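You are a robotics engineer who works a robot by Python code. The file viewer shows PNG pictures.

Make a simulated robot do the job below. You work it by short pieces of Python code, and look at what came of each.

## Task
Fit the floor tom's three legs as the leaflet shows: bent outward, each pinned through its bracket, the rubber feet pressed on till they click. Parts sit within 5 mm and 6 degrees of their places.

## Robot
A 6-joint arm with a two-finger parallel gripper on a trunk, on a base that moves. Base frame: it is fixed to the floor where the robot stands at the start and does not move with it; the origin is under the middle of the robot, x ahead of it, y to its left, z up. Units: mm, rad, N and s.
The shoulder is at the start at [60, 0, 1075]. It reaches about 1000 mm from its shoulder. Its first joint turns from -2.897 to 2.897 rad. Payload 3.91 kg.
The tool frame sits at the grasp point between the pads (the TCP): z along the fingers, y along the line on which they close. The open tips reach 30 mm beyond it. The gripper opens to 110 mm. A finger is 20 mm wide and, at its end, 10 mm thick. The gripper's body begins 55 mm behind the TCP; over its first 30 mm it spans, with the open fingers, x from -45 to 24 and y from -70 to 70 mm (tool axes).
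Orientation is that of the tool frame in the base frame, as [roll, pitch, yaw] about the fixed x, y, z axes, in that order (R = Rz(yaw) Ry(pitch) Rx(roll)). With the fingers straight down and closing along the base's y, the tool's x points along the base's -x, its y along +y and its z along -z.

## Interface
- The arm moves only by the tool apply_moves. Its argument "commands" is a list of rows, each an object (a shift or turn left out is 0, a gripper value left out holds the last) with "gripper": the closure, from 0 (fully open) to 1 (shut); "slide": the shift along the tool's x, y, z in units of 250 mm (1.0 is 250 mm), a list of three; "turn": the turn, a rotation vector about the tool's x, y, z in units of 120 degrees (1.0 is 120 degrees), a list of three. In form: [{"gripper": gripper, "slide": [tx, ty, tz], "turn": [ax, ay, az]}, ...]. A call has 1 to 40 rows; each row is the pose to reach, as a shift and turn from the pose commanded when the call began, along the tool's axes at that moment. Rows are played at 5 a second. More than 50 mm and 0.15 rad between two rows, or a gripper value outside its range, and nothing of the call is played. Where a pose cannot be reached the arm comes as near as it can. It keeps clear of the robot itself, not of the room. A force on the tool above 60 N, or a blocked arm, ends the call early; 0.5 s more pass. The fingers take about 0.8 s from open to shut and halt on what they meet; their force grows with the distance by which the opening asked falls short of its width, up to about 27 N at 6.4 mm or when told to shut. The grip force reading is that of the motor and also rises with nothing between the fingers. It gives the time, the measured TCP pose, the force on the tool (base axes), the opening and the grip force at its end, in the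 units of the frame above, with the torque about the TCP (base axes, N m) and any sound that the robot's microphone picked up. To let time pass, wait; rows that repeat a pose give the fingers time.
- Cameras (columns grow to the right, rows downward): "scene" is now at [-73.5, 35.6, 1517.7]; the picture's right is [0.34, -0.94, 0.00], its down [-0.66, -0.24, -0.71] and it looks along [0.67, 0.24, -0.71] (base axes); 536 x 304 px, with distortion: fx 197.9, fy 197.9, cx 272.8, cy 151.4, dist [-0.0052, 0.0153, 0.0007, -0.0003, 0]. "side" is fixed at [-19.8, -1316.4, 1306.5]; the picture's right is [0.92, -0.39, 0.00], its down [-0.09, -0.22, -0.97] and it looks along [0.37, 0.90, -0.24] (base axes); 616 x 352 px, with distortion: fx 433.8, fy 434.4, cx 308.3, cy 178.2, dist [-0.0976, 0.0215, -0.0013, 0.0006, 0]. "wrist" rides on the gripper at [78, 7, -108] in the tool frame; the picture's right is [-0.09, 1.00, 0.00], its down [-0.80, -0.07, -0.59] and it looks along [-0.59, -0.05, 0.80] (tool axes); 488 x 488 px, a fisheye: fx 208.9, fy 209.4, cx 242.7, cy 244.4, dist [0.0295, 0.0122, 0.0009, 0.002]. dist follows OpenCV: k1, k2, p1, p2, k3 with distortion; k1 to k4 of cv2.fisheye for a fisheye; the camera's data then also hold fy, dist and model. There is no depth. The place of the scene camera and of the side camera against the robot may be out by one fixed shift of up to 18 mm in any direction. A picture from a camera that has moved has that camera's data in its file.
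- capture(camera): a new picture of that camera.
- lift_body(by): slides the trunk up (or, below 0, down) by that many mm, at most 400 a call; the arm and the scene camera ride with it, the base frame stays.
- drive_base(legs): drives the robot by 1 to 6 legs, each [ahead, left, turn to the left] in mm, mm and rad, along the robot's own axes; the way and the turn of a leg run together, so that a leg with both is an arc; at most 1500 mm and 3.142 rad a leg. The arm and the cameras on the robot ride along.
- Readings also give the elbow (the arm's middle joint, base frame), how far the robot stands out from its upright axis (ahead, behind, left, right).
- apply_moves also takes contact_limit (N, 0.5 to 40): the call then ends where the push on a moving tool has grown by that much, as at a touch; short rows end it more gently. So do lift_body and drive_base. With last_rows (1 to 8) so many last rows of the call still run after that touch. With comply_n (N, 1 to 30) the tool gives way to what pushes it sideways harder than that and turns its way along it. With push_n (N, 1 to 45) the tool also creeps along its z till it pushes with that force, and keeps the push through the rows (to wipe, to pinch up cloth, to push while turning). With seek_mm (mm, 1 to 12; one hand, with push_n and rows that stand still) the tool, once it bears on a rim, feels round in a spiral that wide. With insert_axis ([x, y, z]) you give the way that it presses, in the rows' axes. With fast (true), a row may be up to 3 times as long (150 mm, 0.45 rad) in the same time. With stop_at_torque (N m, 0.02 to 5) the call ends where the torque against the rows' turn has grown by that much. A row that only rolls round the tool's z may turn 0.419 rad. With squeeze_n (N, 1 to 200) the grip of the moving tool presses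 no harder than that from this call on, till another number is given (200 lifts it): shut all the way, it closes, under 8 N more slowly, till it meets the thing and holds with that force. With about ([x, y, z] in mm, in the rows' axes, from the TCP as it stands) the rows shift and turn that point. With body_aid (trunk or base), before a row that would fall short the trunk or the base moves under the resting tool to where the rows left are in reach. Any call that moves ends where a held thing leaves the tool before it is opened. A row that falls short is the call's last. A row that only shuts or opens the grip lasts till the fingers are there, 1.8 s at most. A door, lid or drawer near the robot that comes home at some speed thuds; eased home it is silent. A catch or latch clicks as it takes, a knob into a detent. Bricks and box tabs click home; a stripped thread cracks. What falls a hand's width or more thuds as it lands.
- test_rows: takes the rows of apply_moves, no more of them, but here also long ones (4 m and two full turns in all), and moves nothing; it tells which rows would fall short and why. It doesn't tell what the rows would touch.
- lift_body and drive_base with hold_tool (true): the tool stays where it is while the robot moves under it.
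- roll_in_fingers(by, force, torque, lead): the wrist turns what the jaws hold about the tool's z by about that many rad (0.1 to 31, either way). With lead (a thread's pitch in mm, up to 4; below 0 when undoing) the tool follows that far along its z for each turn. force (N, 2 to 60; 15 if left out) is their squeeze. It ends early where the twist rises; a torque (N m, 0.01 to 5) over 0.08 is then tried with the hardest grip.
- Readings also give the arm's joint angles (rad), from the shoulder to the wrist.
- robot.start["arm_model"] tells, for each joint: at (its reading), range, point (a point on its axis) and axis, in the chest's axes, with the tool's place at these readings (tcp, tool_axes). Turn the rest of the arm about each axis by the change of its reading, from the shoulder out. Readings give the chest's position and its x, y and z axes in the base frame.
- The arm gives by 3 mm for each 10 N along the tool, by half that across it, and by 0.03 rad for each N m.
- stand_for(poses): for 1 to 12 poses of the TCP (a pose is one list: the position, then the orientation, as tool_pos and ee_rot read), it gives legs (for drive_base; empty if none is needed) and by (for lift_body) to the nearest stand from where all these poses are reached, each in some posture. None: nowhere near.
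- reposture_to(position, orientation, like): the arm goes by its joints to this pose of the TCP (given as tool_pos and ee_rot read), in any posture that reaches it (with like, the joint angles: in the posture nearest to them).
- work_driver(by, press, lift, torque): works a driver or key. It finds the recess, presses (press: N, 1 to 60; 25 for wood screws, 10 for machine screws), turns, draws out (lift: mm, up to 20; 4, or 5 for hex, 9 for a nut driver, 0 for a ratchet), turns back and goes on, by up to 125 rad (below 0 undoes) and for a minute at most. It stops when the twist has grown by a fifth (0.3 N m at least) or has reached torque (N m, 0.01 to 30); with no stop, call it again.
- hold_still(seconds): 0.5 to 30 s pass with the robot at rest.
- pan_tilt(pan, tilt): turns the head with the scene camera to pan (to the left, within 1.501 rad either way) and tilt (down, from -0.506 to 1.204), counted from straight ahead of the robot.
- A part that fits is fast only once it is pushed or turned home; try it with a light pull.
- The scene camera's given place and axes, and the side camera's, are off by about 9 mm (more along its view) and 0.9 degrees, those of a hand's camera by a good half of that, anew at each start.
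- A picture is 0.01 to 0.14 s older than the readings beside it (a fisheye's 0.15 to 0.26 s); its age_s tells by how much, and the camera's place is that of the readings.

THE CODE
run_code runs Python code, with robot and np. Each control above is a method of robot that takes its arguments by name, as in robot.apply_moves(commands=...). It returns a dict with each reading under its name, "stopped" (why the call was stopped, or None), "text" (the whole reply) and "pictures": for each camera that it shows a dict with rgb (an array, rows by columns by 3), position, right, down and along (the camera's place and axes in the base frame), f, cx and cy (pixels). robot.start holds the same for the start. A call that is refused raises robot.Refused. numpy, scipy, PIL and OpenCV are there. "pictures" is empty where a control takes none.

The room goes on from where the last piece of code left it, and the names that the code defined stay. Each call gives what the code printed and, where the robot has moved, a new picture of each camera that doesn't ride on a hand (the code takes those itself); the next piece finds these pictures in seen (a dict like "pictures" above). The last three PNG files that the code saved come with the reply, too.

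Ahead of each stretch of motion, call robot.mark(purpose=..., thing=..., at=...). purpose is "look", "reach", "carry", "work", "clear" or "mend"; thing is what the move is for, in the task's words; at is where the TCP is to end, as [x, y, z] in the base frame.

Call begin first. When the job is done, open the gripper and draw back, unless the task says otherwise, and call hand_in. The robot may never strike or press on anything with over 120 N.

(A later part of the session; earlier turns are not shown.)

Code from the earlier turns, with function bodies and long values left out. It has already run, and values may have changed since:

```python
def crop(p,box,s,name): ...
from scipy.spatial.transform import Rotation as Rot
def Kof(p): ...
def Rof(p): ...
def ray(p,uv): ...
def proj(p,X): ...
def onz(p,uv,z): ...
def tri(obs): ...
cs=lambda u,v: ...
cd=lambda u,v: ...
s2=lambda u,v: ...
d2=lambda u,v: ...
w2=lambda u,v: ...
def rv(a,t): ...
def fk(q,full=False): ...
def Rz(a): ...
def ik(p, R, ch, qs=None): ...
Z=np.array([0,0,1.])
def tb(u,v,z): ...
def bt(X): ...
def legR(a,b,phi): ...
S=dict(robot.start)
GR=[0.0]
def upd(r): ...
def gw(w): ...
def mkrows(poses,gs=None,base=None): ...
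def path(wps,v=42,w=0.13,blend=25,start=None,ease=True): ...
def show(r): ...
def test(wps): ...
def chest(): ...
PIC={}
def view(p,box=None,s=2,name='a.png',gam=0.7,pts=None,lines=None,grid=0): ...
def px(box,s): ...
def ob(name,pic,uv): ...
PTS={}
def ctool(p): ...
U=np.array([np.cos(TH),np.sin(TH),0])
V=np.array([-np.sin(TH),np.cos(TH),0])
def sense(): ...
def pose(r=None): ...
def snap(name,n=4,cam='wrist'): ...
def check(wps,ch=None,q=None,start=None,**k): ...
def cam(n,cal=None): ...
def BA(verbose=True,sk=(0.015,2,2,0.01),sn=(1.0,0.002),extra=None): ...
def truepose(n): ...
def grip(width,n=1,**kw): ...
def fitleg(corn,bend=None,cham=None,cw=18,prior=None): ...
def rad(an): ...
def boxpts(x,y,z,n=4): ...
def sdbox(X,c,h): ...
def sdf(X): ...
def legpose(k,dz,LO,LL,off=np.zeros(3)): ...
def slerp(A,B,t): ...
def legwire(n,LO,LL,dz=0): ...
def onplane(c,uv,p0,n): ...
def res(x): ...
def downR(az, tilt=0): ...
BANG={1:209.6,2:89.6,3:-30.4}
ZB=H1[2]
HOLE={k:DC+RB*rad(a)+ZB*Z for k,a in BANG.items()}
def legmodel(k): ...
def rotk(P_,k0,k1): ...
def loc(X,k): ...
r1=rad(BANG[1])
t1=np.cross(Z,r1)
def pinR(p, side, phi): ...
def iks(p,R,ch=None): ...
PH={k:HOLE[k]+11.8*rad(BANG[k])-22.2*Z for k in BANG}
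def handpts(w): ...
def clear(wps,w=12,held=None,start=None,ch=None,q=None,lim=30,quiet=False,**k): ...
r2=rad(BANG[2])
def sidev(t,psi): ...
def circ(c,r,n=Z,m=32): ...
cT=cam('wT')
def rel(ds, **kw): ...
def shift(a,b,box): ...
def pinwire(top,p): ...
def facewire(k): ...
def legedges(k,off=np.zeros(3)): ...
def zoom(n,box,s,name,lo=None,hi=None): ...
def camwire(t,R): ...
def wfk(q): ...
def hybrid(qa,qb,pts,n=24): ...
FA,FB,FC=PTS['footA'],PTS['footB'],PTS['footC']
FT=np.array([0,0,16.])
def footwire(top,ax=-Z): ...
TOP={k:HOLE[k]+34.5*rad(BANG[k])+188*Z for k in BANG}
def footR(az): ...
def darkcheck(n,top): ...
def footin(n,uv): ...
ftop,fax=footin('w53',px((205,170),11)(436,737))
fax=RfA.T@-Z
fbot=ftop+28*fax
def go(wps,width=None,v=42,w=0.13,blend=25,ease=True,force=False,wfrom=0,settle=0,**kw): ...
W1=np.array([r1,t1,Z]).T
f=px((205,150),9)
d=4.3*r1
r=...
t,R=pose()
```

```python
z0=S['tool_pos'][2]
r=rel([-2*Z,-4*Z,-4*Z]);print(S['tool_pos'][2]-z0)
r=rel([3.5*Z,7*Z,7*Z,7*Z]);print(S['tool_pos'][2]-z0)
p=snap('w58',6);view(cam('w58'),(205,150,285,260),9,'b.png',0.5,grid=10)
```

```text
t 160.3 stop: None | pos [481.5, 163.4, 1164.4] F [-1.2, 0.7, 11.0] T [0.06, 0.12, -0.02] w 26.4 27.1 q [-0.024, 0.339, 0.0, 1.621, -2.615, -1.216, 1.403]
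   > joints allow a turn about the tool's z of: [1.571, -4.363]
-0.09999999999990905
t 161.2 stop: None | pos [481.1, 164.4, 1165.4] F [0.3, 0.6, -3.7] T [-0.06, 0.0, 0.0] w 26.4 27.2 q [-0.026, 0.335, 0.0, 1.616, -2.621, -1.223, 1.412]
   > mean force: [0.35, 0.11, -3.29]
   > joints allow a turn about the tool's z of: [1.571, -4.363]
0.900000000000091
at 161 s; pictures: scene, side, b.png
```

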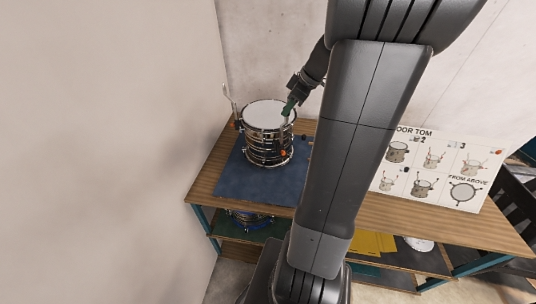

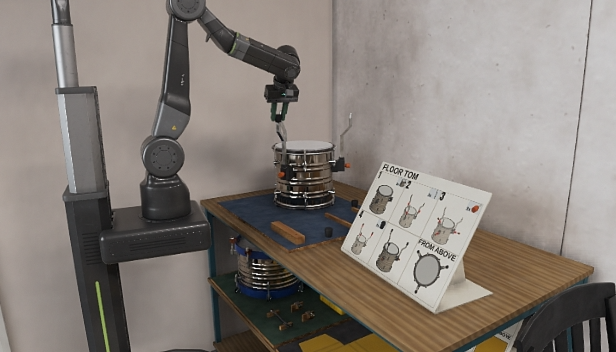

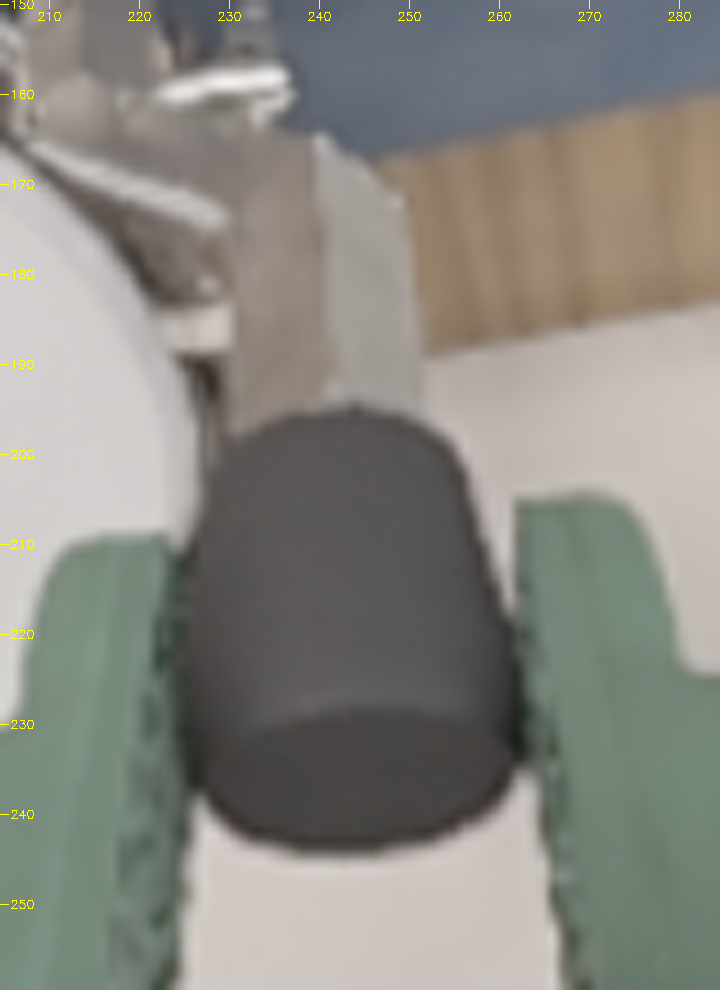

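```python
t,R=pose()
robot.mark(purpose='clear',thing='first rubber foot',at=(t-55*R[:,2]).tolist())
GR[0]=gw(44);sl=(R.T@(-2.7*Z)/250).tolist()
r=upd(robot.apply_moves(commands=[dict(slide=sl),dict(slide=sl,gripper=GR[0]),dict(slide=sl,gripper=GR[0])]));sense();show(r)
LT,e=tri([(cam('d0'),(330+318/6-.5,150+70/6-.5)),(cam('s1'),px((360,115),9)(231,72)),(cam('w43'),(818/2.2,91/2.2))]);print(bt(LT),e)
LA=PTS['leaf_a'];LBk=PTS['leaf_b'];ldir=np.cross(LBk-LA,Z);ldir/=np.linalg.norm(ldir);print(bt(ldir))
LP=np.array([LA+(LT-LA)*a+ldir*b for a in np.linspace(0,1,20) for b in np.linspace(0,420,22)])
_sdf=sdf
def sdf(X):
    o=_sdf(X);o['leaflet']=np.linalg.norm(X[:,None]-LP[None],axis=2).min(1)-3
    for k in BANG:
        o['pin%d'%k]=np.linalg.norm(X-(PH[k]+14*rad(BANG[k])),axis=1)-12
        if k in SHOD: o['foot%d'%k]=np.linalg.norm(X-(TOP[k]),axis=1)-17
    return o
SHOD=[1];p0,R0_=pose()
for az in (200,215,230):
    Rf=footR(az);Gf=FB-6*Z-Rf@FT
    wpA=[(p0-55*R0_[:,2],R0_),(tb(470,-80,1050),slerp(R0_,Rf,.7)),(Gf+70*Z-15*U+20*V,Rf),(Gf+30*Z,Rf)]
    print(az);q=clear(wpA+[(Gf,Rf)],w=44,lim=50,blend=10)
```

```text
t 162.3 stop: None | pos [482.1, 164.8, 1164.8] F [0.4, -0.5, -0.4] T [0.0, 0.0, -0.01] w 44.5 0.0 q [-0.028, 0.337, 0.0, 1.618, -2.621, -1.22, 1.41]
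   > mean force: [0.25, -0.01, 0.2]
   > joints allow a turn about the tool's z of: [1.571, -4.363]
[ 656.1   -304.408 1034.773] [array([ 0.4, -0.7]), array([-0.9,  0.5]), array([ 1.7, -0.3])]
[-0.103 -0.995  0.   ]
200
rows 16 margin 0.22 step 0.23 q [ 0.32  1.01  0.    1.91 -1.27 -0.38  0.47] {('fing', 'leg1'): (12.8, 0), ('fing', 'foot1'): (4.1, 0), ('fing', 'mat'): (4.6, 15), ('fing', 'table'): (15.6, 15), ('body', 'leaflet'): (33.8, 15), ('body', 'holder'): (47.2, 15)}
215
rows 15 margin 0.22 step 0.13 q [ 0.43  1.03  0.    1.84 -1.75 -0.46  0.6 ] {('fing', 'leg1'): (13.0, 0), ('fing', 'foot1'): (4.2, 0), ('fing', 'mat'): (4.6, 14), ('body', 'leaflet'): (23.9, 14), ('fing', 'table'): (15.6, 14), ('fing', 'leaflet'): (48.9, 14), ('body', 'holder'): (44.6, 14)}
230
rows 15 margin 0.22 step 0.1 q [ 0.49  1.05  0.    1.74 -2.13 -0.58  0.68] {('fing', 'leg1'): (13.0, 0), ('fing', 'foot1'): (4.2, 0), ('fing', 'mat'): (4.6, 14), ('body', 'leaflet'): (10.7, 14), ('fing', 'table'): (15.6, 14), ('fing', 'leaflet'): (45.1, 14), ('body', 'holder'): (44.2, 14)}
at 162 s; pictures: scene, side
```

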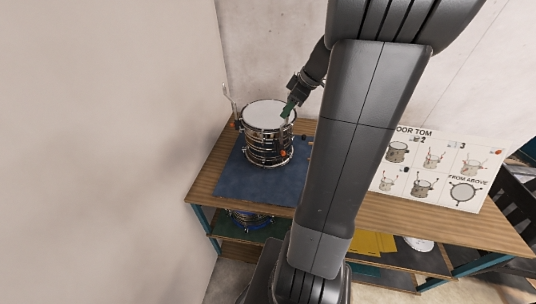

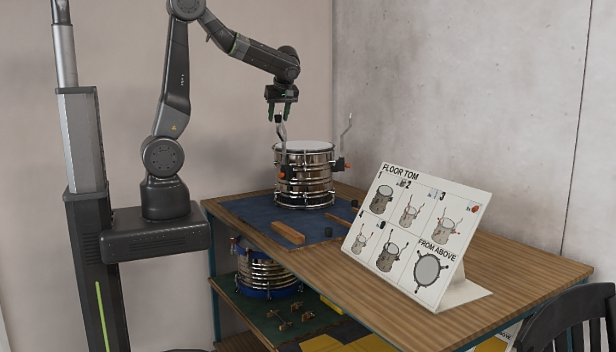

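```python
RfB=footR(212);GfB=FB-6*Z-RfB@FT
wpA=[(p0-55*R0_[:,2],R0_),(tb(470,-80,1050),slerp(R0_,RfB,.7)),(GfB+70*Z-15*U+20*V,RfB),(GfB+28*Z,RfB)]
robot.mark(purpose='reach',thing='second rubber foot',at=GfB.tolist())
r=go(wpA,blend=10,settle=1)
p=snap('w59',6);view(cam('w59'),s=2.0);view(cam('w59'),(205,150,285,240),10,'b.png',0.55,grid=10,lines=[circ(FB,12)])
```

```text
t 166.4 stop: None | pos [546.3, -109.7, 844.6] F [-0.5, 0.1, 0.0] T [-0.01, 0.01, -0.01] w 44.5 0.1 q [0.431, 0.956, 0.0, 1.866, -1.805, -0.459, 0.714]
   > joints allow a turn about the tool's z of: [2.269, -3.665]
   err [-0.2 -1.5  1.1] [0.17 0.09 0.14]
at 166 s; pictures: scene, side, a.png, b.png
```

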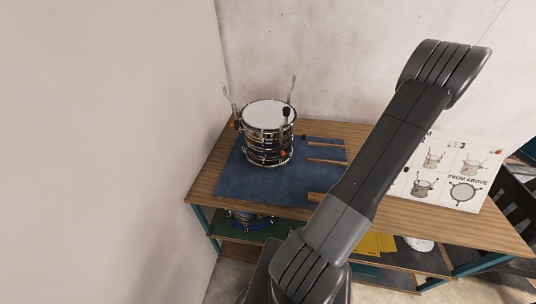

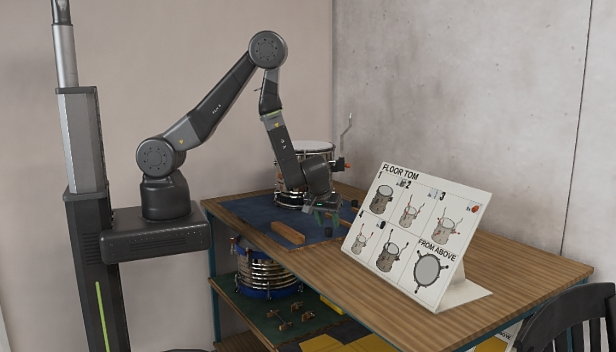

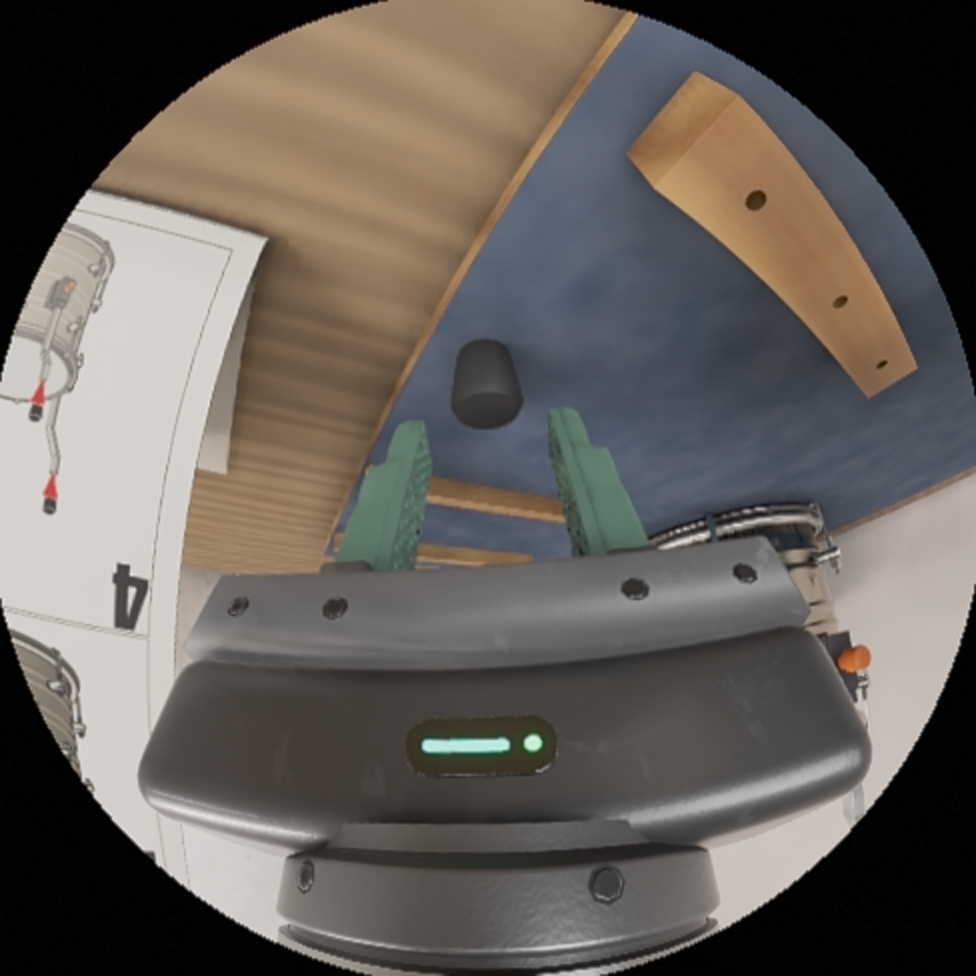

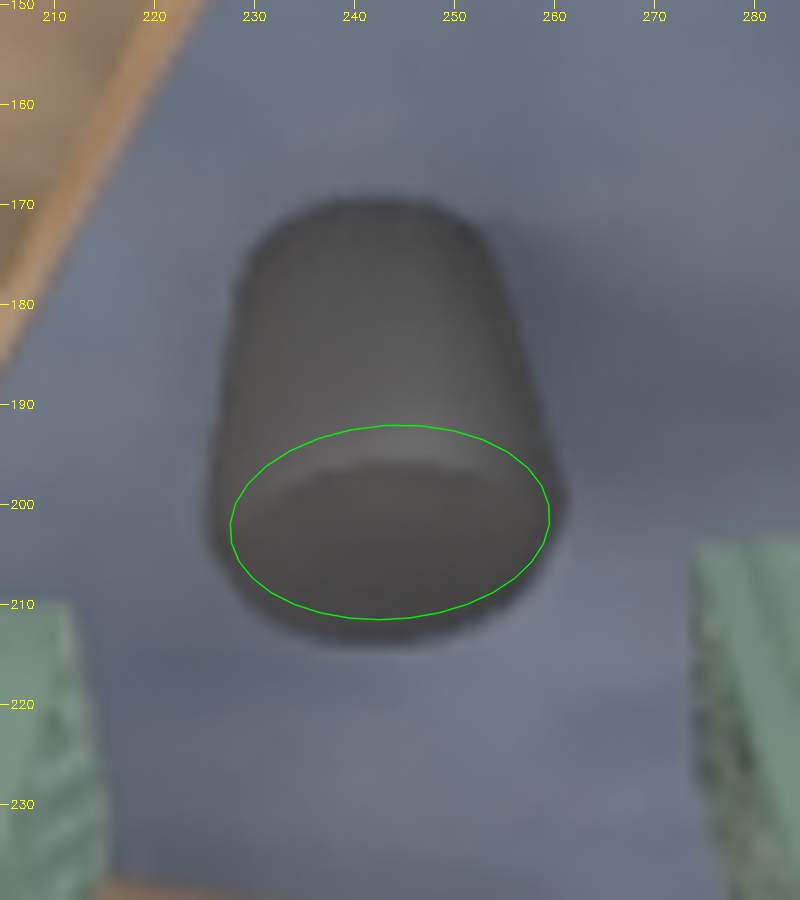

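```python
import inspect
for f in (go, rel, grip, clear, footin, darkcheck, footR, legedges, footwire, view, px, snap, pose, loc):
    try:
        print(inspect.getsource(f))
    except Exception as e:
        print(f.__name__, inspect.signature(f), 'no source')
print(FB, FC, TOP, HOLE)
print(S)
view(cam('w59'),(205,150,285,230),10,'a.png')
```

```text
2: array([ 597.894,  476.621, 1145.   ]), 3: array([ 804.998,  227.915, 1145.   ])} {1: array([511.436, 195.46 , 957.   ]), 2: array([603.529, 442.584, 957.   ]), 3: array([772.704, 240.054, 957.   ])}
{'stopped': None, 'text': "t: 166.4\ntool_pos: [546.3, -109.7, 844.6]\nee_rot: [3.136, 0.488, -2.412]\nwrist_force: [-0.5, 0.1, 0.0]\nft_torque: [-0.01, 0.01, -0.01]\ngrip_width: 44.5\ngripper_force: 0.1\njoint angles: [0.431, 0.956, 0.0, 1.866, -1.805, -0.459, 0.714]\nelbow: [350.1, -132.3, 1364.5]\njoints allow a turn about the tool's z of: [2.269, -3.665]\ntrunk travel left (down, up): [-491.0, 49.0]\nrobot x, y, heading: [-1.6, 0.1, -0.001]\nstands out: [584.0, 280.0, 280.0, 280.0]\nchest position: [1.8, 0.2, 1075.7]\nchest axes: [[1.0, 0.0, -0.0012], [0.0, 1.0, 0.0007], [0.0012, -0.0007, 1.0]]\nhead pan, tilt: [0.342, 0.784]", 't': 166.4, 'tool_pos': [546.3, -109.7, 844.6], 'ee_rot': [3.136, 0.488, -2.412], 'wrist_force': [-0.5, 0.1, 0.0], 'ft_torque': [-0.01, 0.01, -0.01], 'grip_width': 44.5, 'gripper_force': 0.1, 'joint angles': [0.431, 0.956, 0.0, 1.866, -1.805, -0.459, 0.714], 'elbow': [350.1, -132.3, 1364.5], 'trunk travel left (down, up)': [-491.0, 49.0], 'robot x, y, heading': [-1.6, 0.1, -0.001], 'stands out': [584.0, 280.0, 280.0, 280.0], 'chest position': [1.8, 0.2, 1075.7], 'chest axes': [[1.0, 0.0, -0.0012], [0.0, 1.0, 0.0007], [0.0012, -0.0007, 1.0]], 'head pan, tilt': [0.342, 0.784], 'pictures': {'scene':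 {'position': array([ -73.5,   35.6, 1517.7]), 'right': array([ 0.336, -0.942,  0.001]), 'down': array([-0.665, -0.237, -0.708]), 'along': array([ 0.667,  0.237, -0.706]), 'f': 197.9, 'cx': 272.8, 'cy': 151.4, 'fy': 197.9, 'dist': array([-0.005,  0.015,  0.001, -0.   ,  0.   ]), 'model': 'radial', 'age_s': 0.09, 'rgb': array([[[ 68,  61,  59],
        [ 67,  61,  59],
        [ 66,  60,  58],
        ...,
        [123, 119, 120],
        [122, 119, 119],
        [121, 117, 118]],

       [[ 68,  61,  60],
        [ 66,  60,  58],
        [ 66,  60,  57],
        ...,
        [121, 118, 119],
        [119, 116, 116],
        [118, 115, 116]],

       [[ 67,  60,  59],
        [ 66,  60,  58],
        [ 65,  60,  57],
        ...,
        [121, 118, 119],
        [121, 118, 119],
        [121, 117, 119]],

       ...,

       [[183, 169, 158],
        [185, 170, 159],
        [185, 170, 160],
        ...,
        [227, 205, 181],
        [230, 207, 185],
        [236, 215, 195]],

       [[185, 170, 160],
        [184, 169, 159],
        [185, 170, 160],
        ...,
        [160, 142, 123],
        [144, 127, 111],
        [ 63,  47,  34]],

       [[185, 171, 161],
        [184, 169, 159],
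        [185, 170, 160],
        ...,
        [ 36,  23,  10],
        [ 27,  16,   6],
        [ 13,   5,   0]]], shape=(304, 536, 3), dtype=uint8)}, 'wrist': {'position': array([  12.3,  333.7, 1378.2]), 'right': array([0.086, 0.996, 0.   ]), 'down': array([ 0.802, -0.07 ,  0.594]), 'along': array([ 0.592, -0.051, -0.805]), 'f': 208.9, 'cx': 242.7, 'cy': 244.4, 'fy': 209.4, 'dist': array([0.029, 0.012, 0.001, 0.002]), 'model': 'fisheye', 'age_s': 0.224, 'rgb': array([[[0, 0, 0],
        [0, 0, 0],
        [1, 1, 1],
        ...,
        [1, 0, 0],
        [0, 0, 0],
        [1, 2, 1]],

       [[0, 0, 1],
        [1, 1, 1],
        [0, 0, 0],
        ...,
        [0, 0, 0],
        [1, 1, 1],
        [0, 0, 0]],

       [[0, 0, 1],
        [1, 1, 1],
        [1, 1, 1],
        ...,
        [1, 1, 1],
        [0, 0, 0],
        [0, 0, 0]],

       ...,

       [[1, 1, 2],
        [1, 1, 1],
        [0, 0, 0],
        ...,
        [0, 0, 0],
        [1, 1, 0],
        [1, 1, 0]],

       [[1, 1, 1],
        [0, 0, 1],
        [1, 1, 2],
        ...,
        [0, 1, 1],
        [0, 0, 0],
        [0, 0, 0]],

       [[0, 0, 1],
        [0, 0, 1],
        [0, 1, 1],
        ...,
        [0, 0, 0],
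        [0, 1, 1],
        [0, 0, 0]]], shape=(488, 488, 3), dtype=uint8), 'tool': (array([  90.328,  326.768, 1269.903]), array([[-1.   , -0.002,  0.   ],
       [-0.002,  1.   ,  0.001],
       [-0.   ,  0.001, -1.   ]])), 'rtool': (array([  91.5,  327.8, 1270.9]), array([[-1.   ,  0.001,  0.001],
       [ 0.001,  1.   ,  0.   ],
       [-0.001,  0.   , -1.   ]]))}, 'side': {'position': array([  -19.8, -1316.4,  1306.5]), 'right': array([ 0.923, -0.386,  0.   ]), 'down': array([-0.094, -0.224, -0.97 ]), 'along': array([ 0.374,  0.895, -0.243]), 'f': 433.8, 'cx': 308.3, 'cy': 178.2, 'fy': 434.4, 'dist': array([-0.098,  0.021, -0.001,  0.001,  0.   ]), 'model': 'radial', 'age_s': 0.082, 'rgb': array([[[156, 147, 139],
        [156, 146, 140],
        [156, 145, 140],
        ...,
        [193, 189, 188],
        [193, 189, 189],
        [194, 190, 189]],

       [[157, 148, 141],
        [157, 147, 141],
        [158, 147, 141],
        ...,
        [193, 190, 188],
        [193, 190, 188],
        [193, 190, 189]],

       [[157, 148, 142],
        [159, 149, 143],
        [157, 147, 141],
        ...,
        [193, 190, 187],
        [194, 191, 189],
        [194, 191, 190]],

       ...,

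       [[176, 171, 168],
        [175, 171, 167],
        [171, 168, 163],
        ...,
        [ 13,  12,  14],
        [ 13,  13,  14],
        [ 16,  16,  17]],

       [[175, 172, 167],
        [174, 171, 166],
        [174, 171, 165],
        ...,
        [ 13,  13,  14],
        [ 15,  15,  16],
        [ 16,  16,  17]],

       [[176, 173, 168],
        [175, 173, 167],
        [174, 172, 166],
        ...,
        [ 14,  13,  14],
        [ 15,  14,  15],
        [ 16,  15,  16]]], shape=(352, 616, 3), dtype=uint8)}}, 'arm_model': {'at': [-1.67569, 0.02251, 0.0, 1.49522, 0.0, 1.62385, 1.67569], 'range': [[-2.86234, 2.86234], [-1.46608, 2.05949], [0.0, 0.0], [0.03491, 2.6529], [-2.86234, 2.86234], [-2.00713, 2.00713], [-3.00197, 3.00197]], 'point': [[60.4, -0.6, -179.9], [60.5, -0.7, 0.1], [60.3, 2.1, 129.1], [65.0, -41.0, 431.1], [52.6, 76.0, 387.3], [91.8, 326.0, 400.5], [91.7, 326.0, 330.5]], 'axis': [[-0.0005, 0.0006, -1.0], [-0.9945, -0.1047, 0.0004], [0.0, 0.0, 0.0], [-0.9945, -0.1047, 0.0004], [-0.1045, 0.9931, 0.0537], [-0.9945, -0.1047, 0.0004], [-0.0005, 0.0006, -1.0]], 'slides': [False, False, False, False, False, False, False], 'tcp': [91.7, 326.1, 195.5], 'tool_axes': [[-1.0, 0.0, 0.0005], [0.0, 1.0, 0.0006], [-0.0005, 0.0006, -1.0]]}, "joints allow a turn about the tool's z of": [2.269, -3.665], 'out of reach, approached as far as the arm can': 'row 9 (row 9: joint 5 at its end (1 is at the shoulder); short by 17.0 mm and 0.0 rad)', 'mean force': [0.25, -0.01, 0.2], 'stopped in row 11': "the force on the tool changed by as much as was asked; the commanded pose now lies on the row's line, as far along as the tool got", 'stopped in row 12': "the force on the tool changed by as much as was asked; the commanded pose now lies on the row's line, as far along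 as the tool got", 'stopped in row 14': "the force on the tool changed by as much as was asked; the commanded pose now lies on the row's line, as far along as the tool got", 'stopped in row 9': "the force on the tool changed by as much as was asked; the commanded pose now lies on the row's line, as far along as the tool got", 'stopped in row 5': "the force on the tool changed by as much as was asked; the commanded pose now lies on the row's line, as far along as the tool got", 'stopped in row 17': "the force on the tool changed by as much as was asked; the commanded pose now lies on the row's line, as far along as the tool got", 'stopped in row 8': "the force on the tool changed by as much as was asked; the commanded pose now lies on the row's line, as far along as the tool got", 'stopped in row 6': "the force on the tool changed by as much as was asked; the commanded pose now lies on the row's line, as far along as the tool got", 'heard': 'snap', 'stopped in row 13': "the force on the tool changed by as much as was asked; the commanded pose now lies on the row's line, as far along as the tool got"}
at 166 s; pictures: a.png
```

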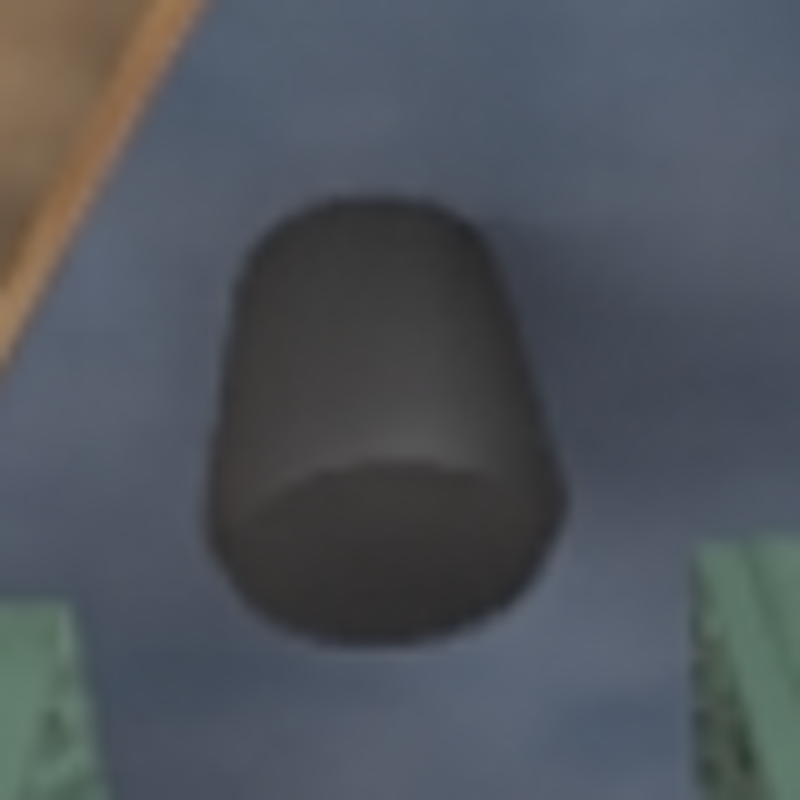

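```python
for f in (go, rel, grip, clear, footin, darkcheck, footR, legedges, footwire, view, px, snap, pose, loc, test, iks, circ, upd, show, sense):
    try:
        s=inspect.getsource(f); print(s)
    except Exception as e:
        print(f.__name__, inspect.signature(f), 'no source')
print(FB, FC, bt(FB), bt(FC))
uv=px((205,150),10)(386,555)
FB2=onz(cam('w59'),uv,FB[2]+1); print(FB2, FB2-FB)
Gf=FB2-6*Z-RfB@FT
p,R=pose(); print(p,Gf,R.T@(Gf-p))
print(SHOD)
```

```text
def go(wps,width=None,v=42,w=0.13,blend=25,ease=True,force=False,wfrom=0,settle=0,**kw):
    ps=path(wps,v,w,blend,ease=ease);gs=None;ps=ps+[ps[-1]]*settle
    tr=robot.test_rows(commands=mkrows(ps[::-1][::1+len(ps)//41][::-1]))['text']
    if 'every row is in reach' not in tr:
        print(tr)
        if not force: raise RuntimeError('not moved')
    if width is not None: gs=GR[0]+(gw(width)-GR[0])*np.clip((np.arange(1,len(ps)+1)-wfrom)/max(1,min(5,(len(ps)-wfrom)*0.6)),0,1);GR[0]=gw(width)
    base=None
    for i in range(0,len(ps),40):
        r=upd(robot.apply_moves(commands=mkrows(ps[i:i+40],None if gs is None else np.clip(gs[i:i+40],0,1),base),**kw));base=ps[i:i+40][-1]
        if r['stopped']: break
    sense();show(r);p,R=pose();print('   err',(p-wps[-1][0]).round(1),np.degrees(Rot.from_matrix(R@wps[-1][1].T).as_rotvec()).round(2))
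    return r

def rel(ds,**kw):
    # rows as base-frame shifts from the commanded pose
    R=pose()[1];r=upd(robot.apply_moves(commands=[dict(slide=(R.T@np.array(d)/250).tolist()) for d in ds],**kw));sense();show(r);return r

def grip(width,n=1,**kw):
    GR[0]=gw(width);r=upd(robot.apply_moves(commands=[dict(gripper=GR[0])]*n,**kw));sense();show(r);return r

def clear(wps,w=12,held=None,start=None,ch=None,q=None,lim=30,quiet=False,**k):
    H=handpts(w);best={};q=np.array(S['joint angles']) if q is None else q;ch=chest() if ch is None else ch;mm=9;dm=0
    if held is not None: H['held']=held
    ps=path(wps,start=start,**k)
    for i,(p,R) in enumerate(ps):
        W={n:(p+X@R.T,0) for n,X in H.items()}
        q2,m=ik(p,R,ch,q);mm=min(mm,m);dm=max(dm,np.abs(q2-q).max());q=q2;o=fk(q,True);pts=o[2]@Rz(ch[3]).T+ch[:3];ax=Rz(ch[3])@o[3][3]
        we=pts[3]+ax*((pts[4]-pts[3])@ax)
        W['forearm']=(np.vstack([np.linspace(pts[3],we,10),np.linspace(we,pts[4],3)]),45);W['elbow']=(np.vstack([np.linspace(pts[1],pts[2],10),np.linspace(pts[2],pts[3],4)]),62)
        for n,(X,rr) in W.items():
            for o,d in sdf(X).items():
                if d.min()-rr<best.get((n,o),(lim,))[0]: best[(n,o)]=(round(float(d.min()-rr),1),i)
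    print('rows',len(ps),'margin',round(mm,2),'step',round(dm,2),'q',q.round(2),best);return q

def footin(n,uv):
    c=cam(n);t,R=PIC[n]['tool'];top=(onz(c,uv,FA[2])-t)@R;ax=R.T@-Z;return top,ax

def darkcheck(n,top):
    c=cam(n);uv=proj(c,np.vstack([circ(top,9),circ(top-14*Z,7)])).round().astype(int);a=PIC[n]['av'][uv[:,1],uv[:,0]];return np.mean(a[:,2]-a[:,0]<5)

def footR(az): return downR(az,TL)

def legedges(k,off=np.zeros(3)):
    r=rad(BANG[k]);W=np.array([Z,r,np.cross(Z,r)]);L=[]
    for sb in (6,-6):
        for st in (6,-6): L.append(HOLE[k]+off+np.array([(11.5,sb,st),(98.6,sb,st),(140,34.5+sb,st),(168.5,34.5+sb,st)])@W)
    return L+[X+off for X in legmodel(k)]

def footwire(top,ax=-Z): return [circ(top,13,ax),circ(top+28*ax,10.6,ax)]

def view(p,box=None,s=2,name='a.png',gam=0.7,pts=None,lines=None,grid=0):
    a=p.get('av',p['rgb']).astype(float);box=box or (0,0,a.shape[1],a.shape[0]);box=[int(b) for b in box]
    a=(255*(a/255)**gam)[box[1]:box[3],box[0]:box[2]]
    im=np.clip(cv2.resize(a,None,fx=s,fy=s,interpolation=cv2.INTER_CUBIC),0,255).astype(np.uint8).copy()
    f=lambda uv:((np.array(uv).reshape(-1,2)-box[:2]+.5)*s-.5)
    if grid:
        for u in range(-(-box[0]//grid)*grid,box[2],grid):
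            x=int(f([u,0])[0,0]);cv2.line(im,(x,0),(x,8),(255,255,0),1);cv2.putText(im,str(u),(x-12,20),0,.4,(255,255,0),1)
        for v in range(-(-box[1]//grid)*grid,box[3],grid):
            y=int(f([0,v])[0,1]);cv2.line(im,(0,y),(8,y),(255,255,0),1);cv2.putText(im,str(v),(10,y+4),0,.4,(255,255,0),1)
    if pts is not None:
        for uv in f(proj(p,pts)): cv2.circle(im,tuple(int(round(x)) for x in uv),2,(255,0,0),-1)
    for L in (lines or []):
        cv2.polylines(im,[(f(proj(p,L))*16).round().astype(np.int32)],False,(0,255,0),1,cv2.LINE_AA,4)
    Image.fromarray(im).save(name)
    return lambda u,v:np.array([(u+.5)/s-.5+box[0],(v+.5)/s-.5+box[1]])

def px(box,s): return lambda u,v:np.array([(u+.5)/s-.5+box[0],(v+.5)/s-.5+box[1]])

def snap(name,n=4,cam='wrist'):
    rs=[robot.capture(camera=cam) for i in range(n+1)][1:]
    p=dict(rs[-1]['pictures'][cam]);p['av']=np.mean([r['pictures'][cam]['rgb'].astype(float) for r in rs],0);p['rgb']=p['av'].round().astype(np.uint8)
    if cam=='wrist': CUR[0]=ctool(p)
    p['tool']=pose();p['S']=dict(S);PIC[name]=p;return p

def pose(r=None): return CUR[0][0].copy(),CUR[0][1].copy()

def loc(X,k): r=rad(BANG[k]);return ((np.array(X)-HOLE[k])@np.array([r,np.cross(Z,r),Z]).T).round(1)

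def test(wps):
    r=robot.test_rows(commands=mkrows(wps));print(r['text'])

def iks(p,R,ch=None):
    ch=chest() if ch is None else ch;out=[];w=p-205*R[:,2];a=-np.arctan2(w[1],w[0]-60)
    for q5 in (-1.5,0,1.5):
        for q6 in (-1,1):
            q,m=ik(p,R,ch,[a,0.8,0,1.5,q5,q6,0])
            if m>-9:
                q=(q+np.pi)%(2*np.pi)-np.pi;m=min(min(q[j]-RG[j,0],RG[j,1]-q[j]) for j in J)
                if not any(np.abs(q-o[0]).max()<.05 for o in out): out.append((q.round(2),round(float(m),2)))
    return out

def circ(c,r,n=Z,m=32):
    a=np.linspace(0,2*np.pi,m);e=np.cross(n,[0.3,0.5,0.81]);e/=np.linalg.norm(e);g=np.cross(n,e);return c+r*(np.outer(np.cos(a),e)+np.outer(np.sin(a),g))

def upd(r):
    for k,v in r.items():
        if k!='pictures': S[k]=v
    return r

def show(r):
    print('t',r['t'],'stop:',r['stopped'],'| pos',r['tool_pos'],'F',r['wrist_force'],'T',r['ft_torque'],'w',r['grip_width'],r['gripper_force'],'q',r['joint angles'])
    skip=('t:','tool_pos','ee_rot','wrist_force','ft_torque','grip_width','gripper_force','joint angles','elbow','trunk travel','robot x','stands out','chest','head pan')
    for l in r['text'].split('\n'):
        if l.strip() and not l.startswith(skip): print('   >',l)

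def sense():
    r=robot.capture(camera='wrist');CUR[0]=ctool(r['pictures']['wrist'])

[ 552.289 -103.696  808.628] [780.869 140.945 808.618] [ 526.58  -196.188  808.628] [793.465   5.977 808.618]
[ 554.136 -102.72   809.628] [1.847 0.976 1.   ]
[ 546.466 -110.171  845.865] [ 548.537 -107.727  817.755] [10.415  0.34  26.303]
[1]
at 166 s; pictures: none, as the robot has not moved
```

```python
robot.mark(purpose='reach',thing='second rubber foot',at=Gf.round(1).tolist())
go([(Gf,RfB)],v=15)
snap('w60',2);dk=darkcheck('w60',FB2);print('dark',dk)
if dk>0.85:
    grip(0,2)
    snap('w61',4)
    view(cam('w61'),(190,170,300,280),8,'a.png',lines=footwire(FB2))
    view(cam('w61'),(190,170,300,280),8,'b.png')
else:
    view(cam('w60'),(190,170,300,280),8,'a.png',lines=footwire(FB2))
```

```text
t 167.5 stop: None | pos [548.8, -106.6, 816.5] F [-0.1, 0.2, 0.6] T [0.01, -0.03, 0.04] w 44.5 0.0 q [0.398, 1.025, 0.0, 1.861, -1.621, -0.44, 0.555]
   > joints allow a turn about the tool's z of: [2.443, -3.491]
   err [ 0.9  0.3 -0.6] [ 0.04 -0.37 -0.24]
dark 0.828125
at 168 s; pictures: scene, side, a.png
```

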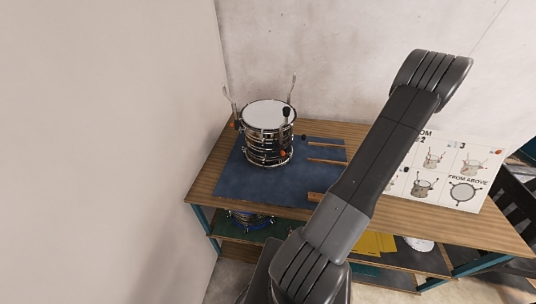

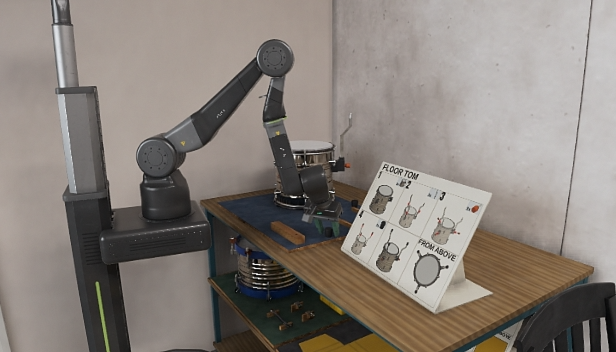

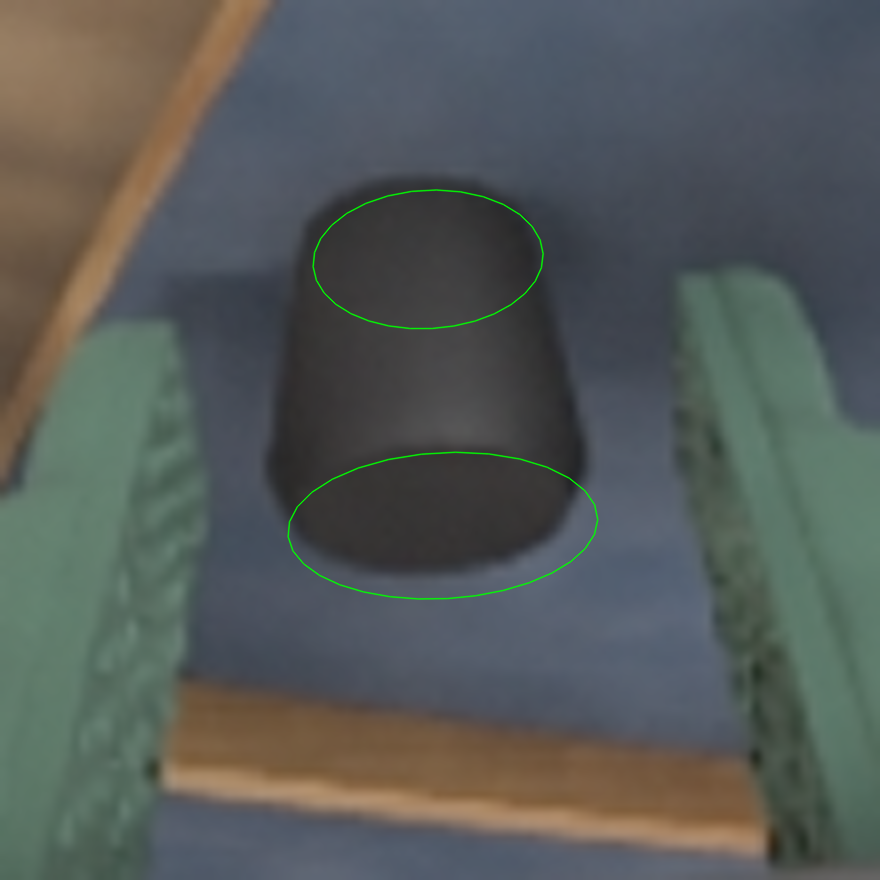

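```python
grip(0,2)
snap('w61',4)
view(cam('w61'),(190,170,300,280),8,'a.png',lines=footwire(FB2))
view(cam('w61'),(190,170,300,280),8,'b.png')
print(ftop,fax,fbot)
```

```text
t 168.7 stop: None | pos [548.9, -108.4, 815.4] F [-0.9, -0.5, 2.9] T [0.01, 0.01, -0.03] w 25.7 27.2 q [0.401, 1.025, 0.0, 1.857, -1.635, -0.44, 0.565]
   > mean force: [-0.32, -0.11, 0.7]
   > joints allow a turn about the tool's z of: [2.443, -3.491]
[-4.85  -0.271 12.962] [0.469 0.    0.883] [ 8.295 -0.271 37.684]
at 169 s; pictures: scene, side, a.png, b.png
```

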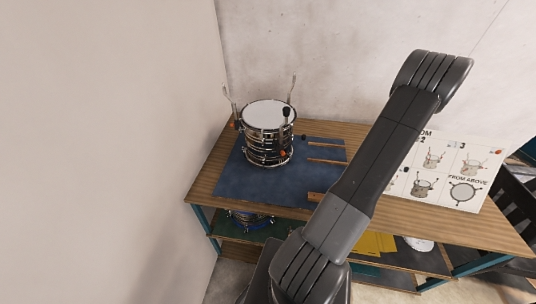

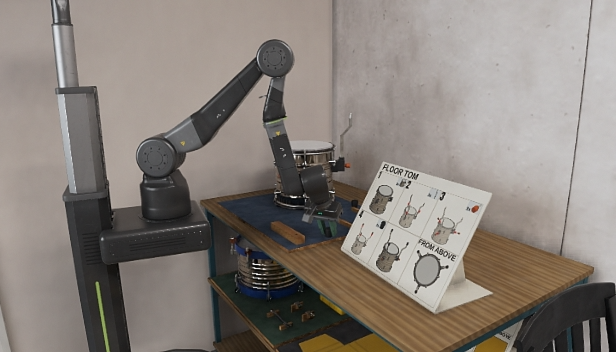

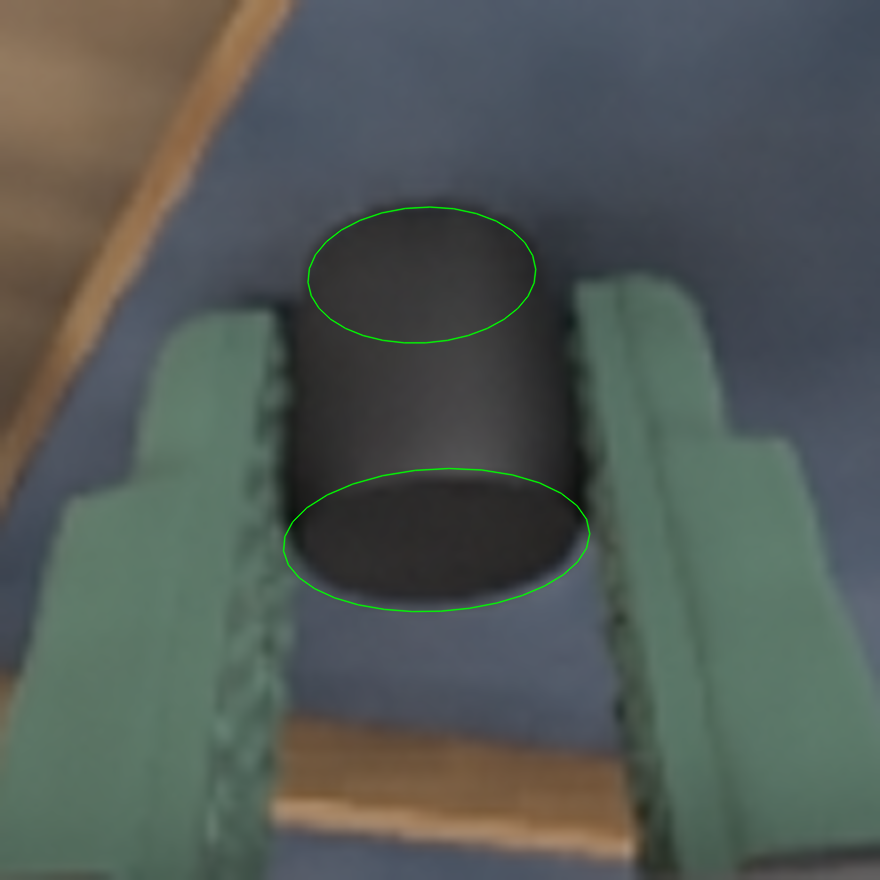

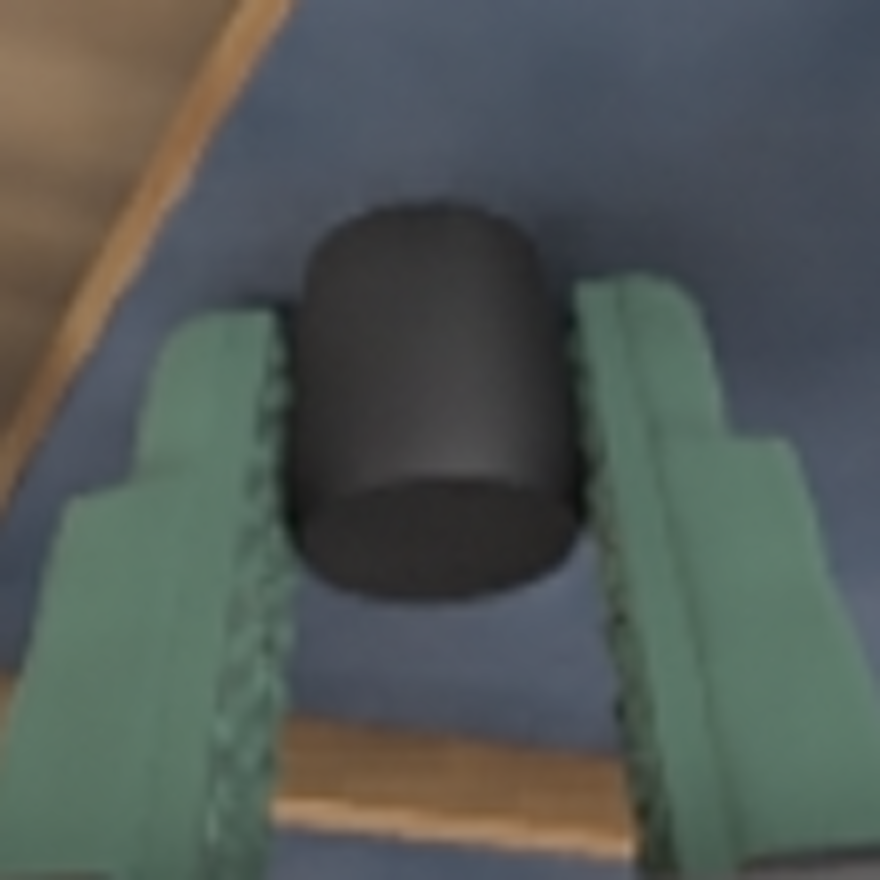

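```python
ftopA,faxA,fbotA=ftop.copy(),fax.copy(),fbot.copy()
ftop,fax=footin('w61',px((190,170),8)(438,541));fbot=ftop+28*fax
print(ftop,fax,fbot)
p,R=pose()
held=np.vstack([circ(ftop,13.5,fax,9),circ(fbot,11,fax,9)])
print(bt(p),bt(TOP[1]),bt(TOP[2]),bt(TOP[3]))
for az in (245,255,265,275,285):
    Rf2=footR(az)
    H2=TOP[2]+20*Z-Rf2@fbot
    print(az,bt(H2),iks(H2,Rf2))
    wps=[(p+70*Z,RfB),(tb(560,-90,1080),slerp(RfB,Rf2,.25)),(tb(600,60,1235),slerp(RfB,Rf2,.6)),(H2+30*Z-40*V,Rf2),(H2,Rf2)]
    clear(wps,w=27,held=held,lim=45,blend=60)
print([k for k in PIC if k.startswith('w5')])
```

```text
[-4.569 -0.162 11.747] [0.474 0.001 0.881] [ 8.69  -0.122 36.409]
[ 521.174 -199.806  816.859] [ 507.245   88.516 1145.   ] [ 670.295  367.899 1145.   ] [ 832.045   87.571 1145.   ]
245 [ 666.204  359.413 1201.227] [(array([-0.54,  0.79,  0.  ,  0.8 , -2.79, -1.21,  2.31]), 0.07), (array([-0.74,  0.77,  0.  ,  0.71,  0.27,  1.25, -0.6 ]), 0.68)]
rows 22 margin 0.07 step 0.19 q [-0.54  0.79  0.    0.8  -2.79 -1.21  2.31] {('fing', 'table'): (29.3, 0), ('fing', 'mat'): (18.3, 0), ('body', 'leaflet'): (31.7, 0), ('held', 'table'): (24.3, 0), ('held', 'mat'): (13.3, 0), ('held', 'leg2'): (13.6, 21), ('fing', 'leg2'): (20.1, 21)}
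255 [ 667.739  358.832 1201.227] [(array([-0.52,  0.82,  0.  ,  0.74, -2.73, -1.3 ,  2.13]), 0.13), (array([-0.71,  0.8 ,  0.  ,  0.64,  0.34,  1.34, -0.79]), 0.61)]
rows 22 margin 0.13 step 0.19 q [-0.52  0.82  0.    0.74 -2.73 -1.3   2.13] {('fing', 'table'): (29.3, 0), ('fing', 'mat'): (18.3, 0), ('body', 'leaflet'): (31.7, 0), ('held', 'table'): (24.3, 0), ('held', 'mat'): (13.3, 0), ('held', 'leg2'): (13.7, 21), ('fing', 'leg2'): (20.3, 21)}
265 [ 669.353  358.526 1201.227] [(array([-0.51,  0.87,  0.  ,  0.67, -2.69, -1.41,  1.97]), 0.17), (array([-0.69,  0.85,  0.  ,  0.56,  0.4 ,  1.45, -0.96]), 0.53)]
rows 22 margin 0.17 step 0.19 q [-0.51  0.87  0.    0.67 -2.69 -1.41  1.97] {('fing', 'table'): (29.3, 0), ('fing', 'mat'): (18.3, 0), ('body', 'leaflet'): (31.7, 0), ('held', 'table'): (24.3, 0), ('held', 'mat'): (13.3, 0), ('held', 'leg2'): (13.6, 21), ('fing', 'leg2'): (20.4, 21)}
275 [ 670.995  358.504 1201.227] [(array([-0.5 ,  0.92,  0.  ,  0.57, -2.67, -1.53,  1.82]), 0.19), (array([-0.68,  0.9 ,  0.  ,  0.46,  0.44,  1.57, -1.11]), 0.43)]
rows 22 margin 0.19 step 0.2 q [-0.5   0.92  0.    0.57 -2.67 -1.53  1.82] {('fing', 'table'): (29.3, 0), ('fing', 'mat'): (18.3, 0), ('body', 'leaflet'): (31.7, 0), ('held', 'table'): (24.3, 0), ('held', 'mat'): (13.3, 0), ('held', 'leg2'): (13.6, 21), ('fing', 'leg2'): (20.2, 21)}
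285 [ 672.616  358.769 1201.227] [(array([-0.5 ,  0.99,  0.  ,  0.45, -2.65, -1.66,  1.69]), 0.21), (array([-0.67,  0.96,  0.  ,  0.34,  0.48,  1.7 , -1.24]), 0.31)]
rows 22 margin 0.21 step 0.2 q [-0.5   0.99  0.    0.45 -2.65 -1.66  1.69] {('fing', 'table'): (29.4, 0), ('fing', 'mat'): (18.4, 0), ('body', 'leaflet'): (31.7, 0), ('held', 'table'): (24.4, 0), ('held', 'mat'): (13.4, 0), ('held', 'leg2'): (13.6, 21), ('fing', 'leg2'): (20.0, 21)}
['w5', 'w50', 'w51', 'w52', 'w53', 'w54', 'w55', 'w56', 'w57', 'w58', 'w59']
at 169 s; pictures: none, as the robot has not moved
```

```python
Rf2=footR(268)
# make the foot's axis upright
def upright(R,ax):
    a=R@ax;n=np.cross(a,-Z);return Rot.from_rotvec(n).as_matrix()@R
Rf2=upright(Rf2,(fax+faxA)/np.linalg.norm(fax+faxA))
H2=TOP[2]+20*Z+1.5*r2-Rf2@fbot
p,R=pose()
wps=[(p+70*Z,RfB),(tb(560,-90,1080),slerp(RfB,Rf2,.25)),(tb(605,60,1225),slerp(RfB,Rf2,.6)),(H2+25*Z-35*V,Rf2),(H2,Rf2)]
clear(wps,w=27,held=held,lim=55,blend=60)
robot.mark(purpose='carry',thing='second rubber foot',at=(H2-20*Z).round(1).tolist())
go(wps,blend=60,settle=1)
snap('w62',6)
p,R=pose()
bx=(190,110,300,250)
view(cam('w62'),bx,7,'a.png',lines=legedges(2)+footwire(p+R@ftop,R@fax))
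view(cam('w62'),bx,7,'b.png')
view(cam('w62'),None,2,'c.png',lines=legedges(2))
```

```text
rows 22 margin 0.18 step 0.19 q [-0.51  0.89  0.    0.64 -2.68 -1.44  1.92] {('fing', 'table'): (29.2, 0), ('fing', 'mat'): (18.2, 0), ('body', 'leaflet'): (31.7, 0), ('held', 'table'): (24.2, 0), ('held', 'mat'): (13.2, 0), ('fing', 'leg2'): (20.3, 21), ('held', 'leg2'): (13.1, 21)}
t 174.3 stop: None | pos [600.1, 471.8, 1197.3] F [0.3, 0.5, -0.1] T [0.0, -0.02, -0.04] w 25.7 27.1 q [-0.508, 0.888, 0.0, 0.641, -2.688, -1.435, 1.927]
   > joints allow a turn about the tool's z of: [1.047, -4.887]
   err [ 0.6  1.9 -3.3] [-0.22  0.07 -0.25]
at 174 s; pictures: scene, side, a.png, b.png, c.png
```

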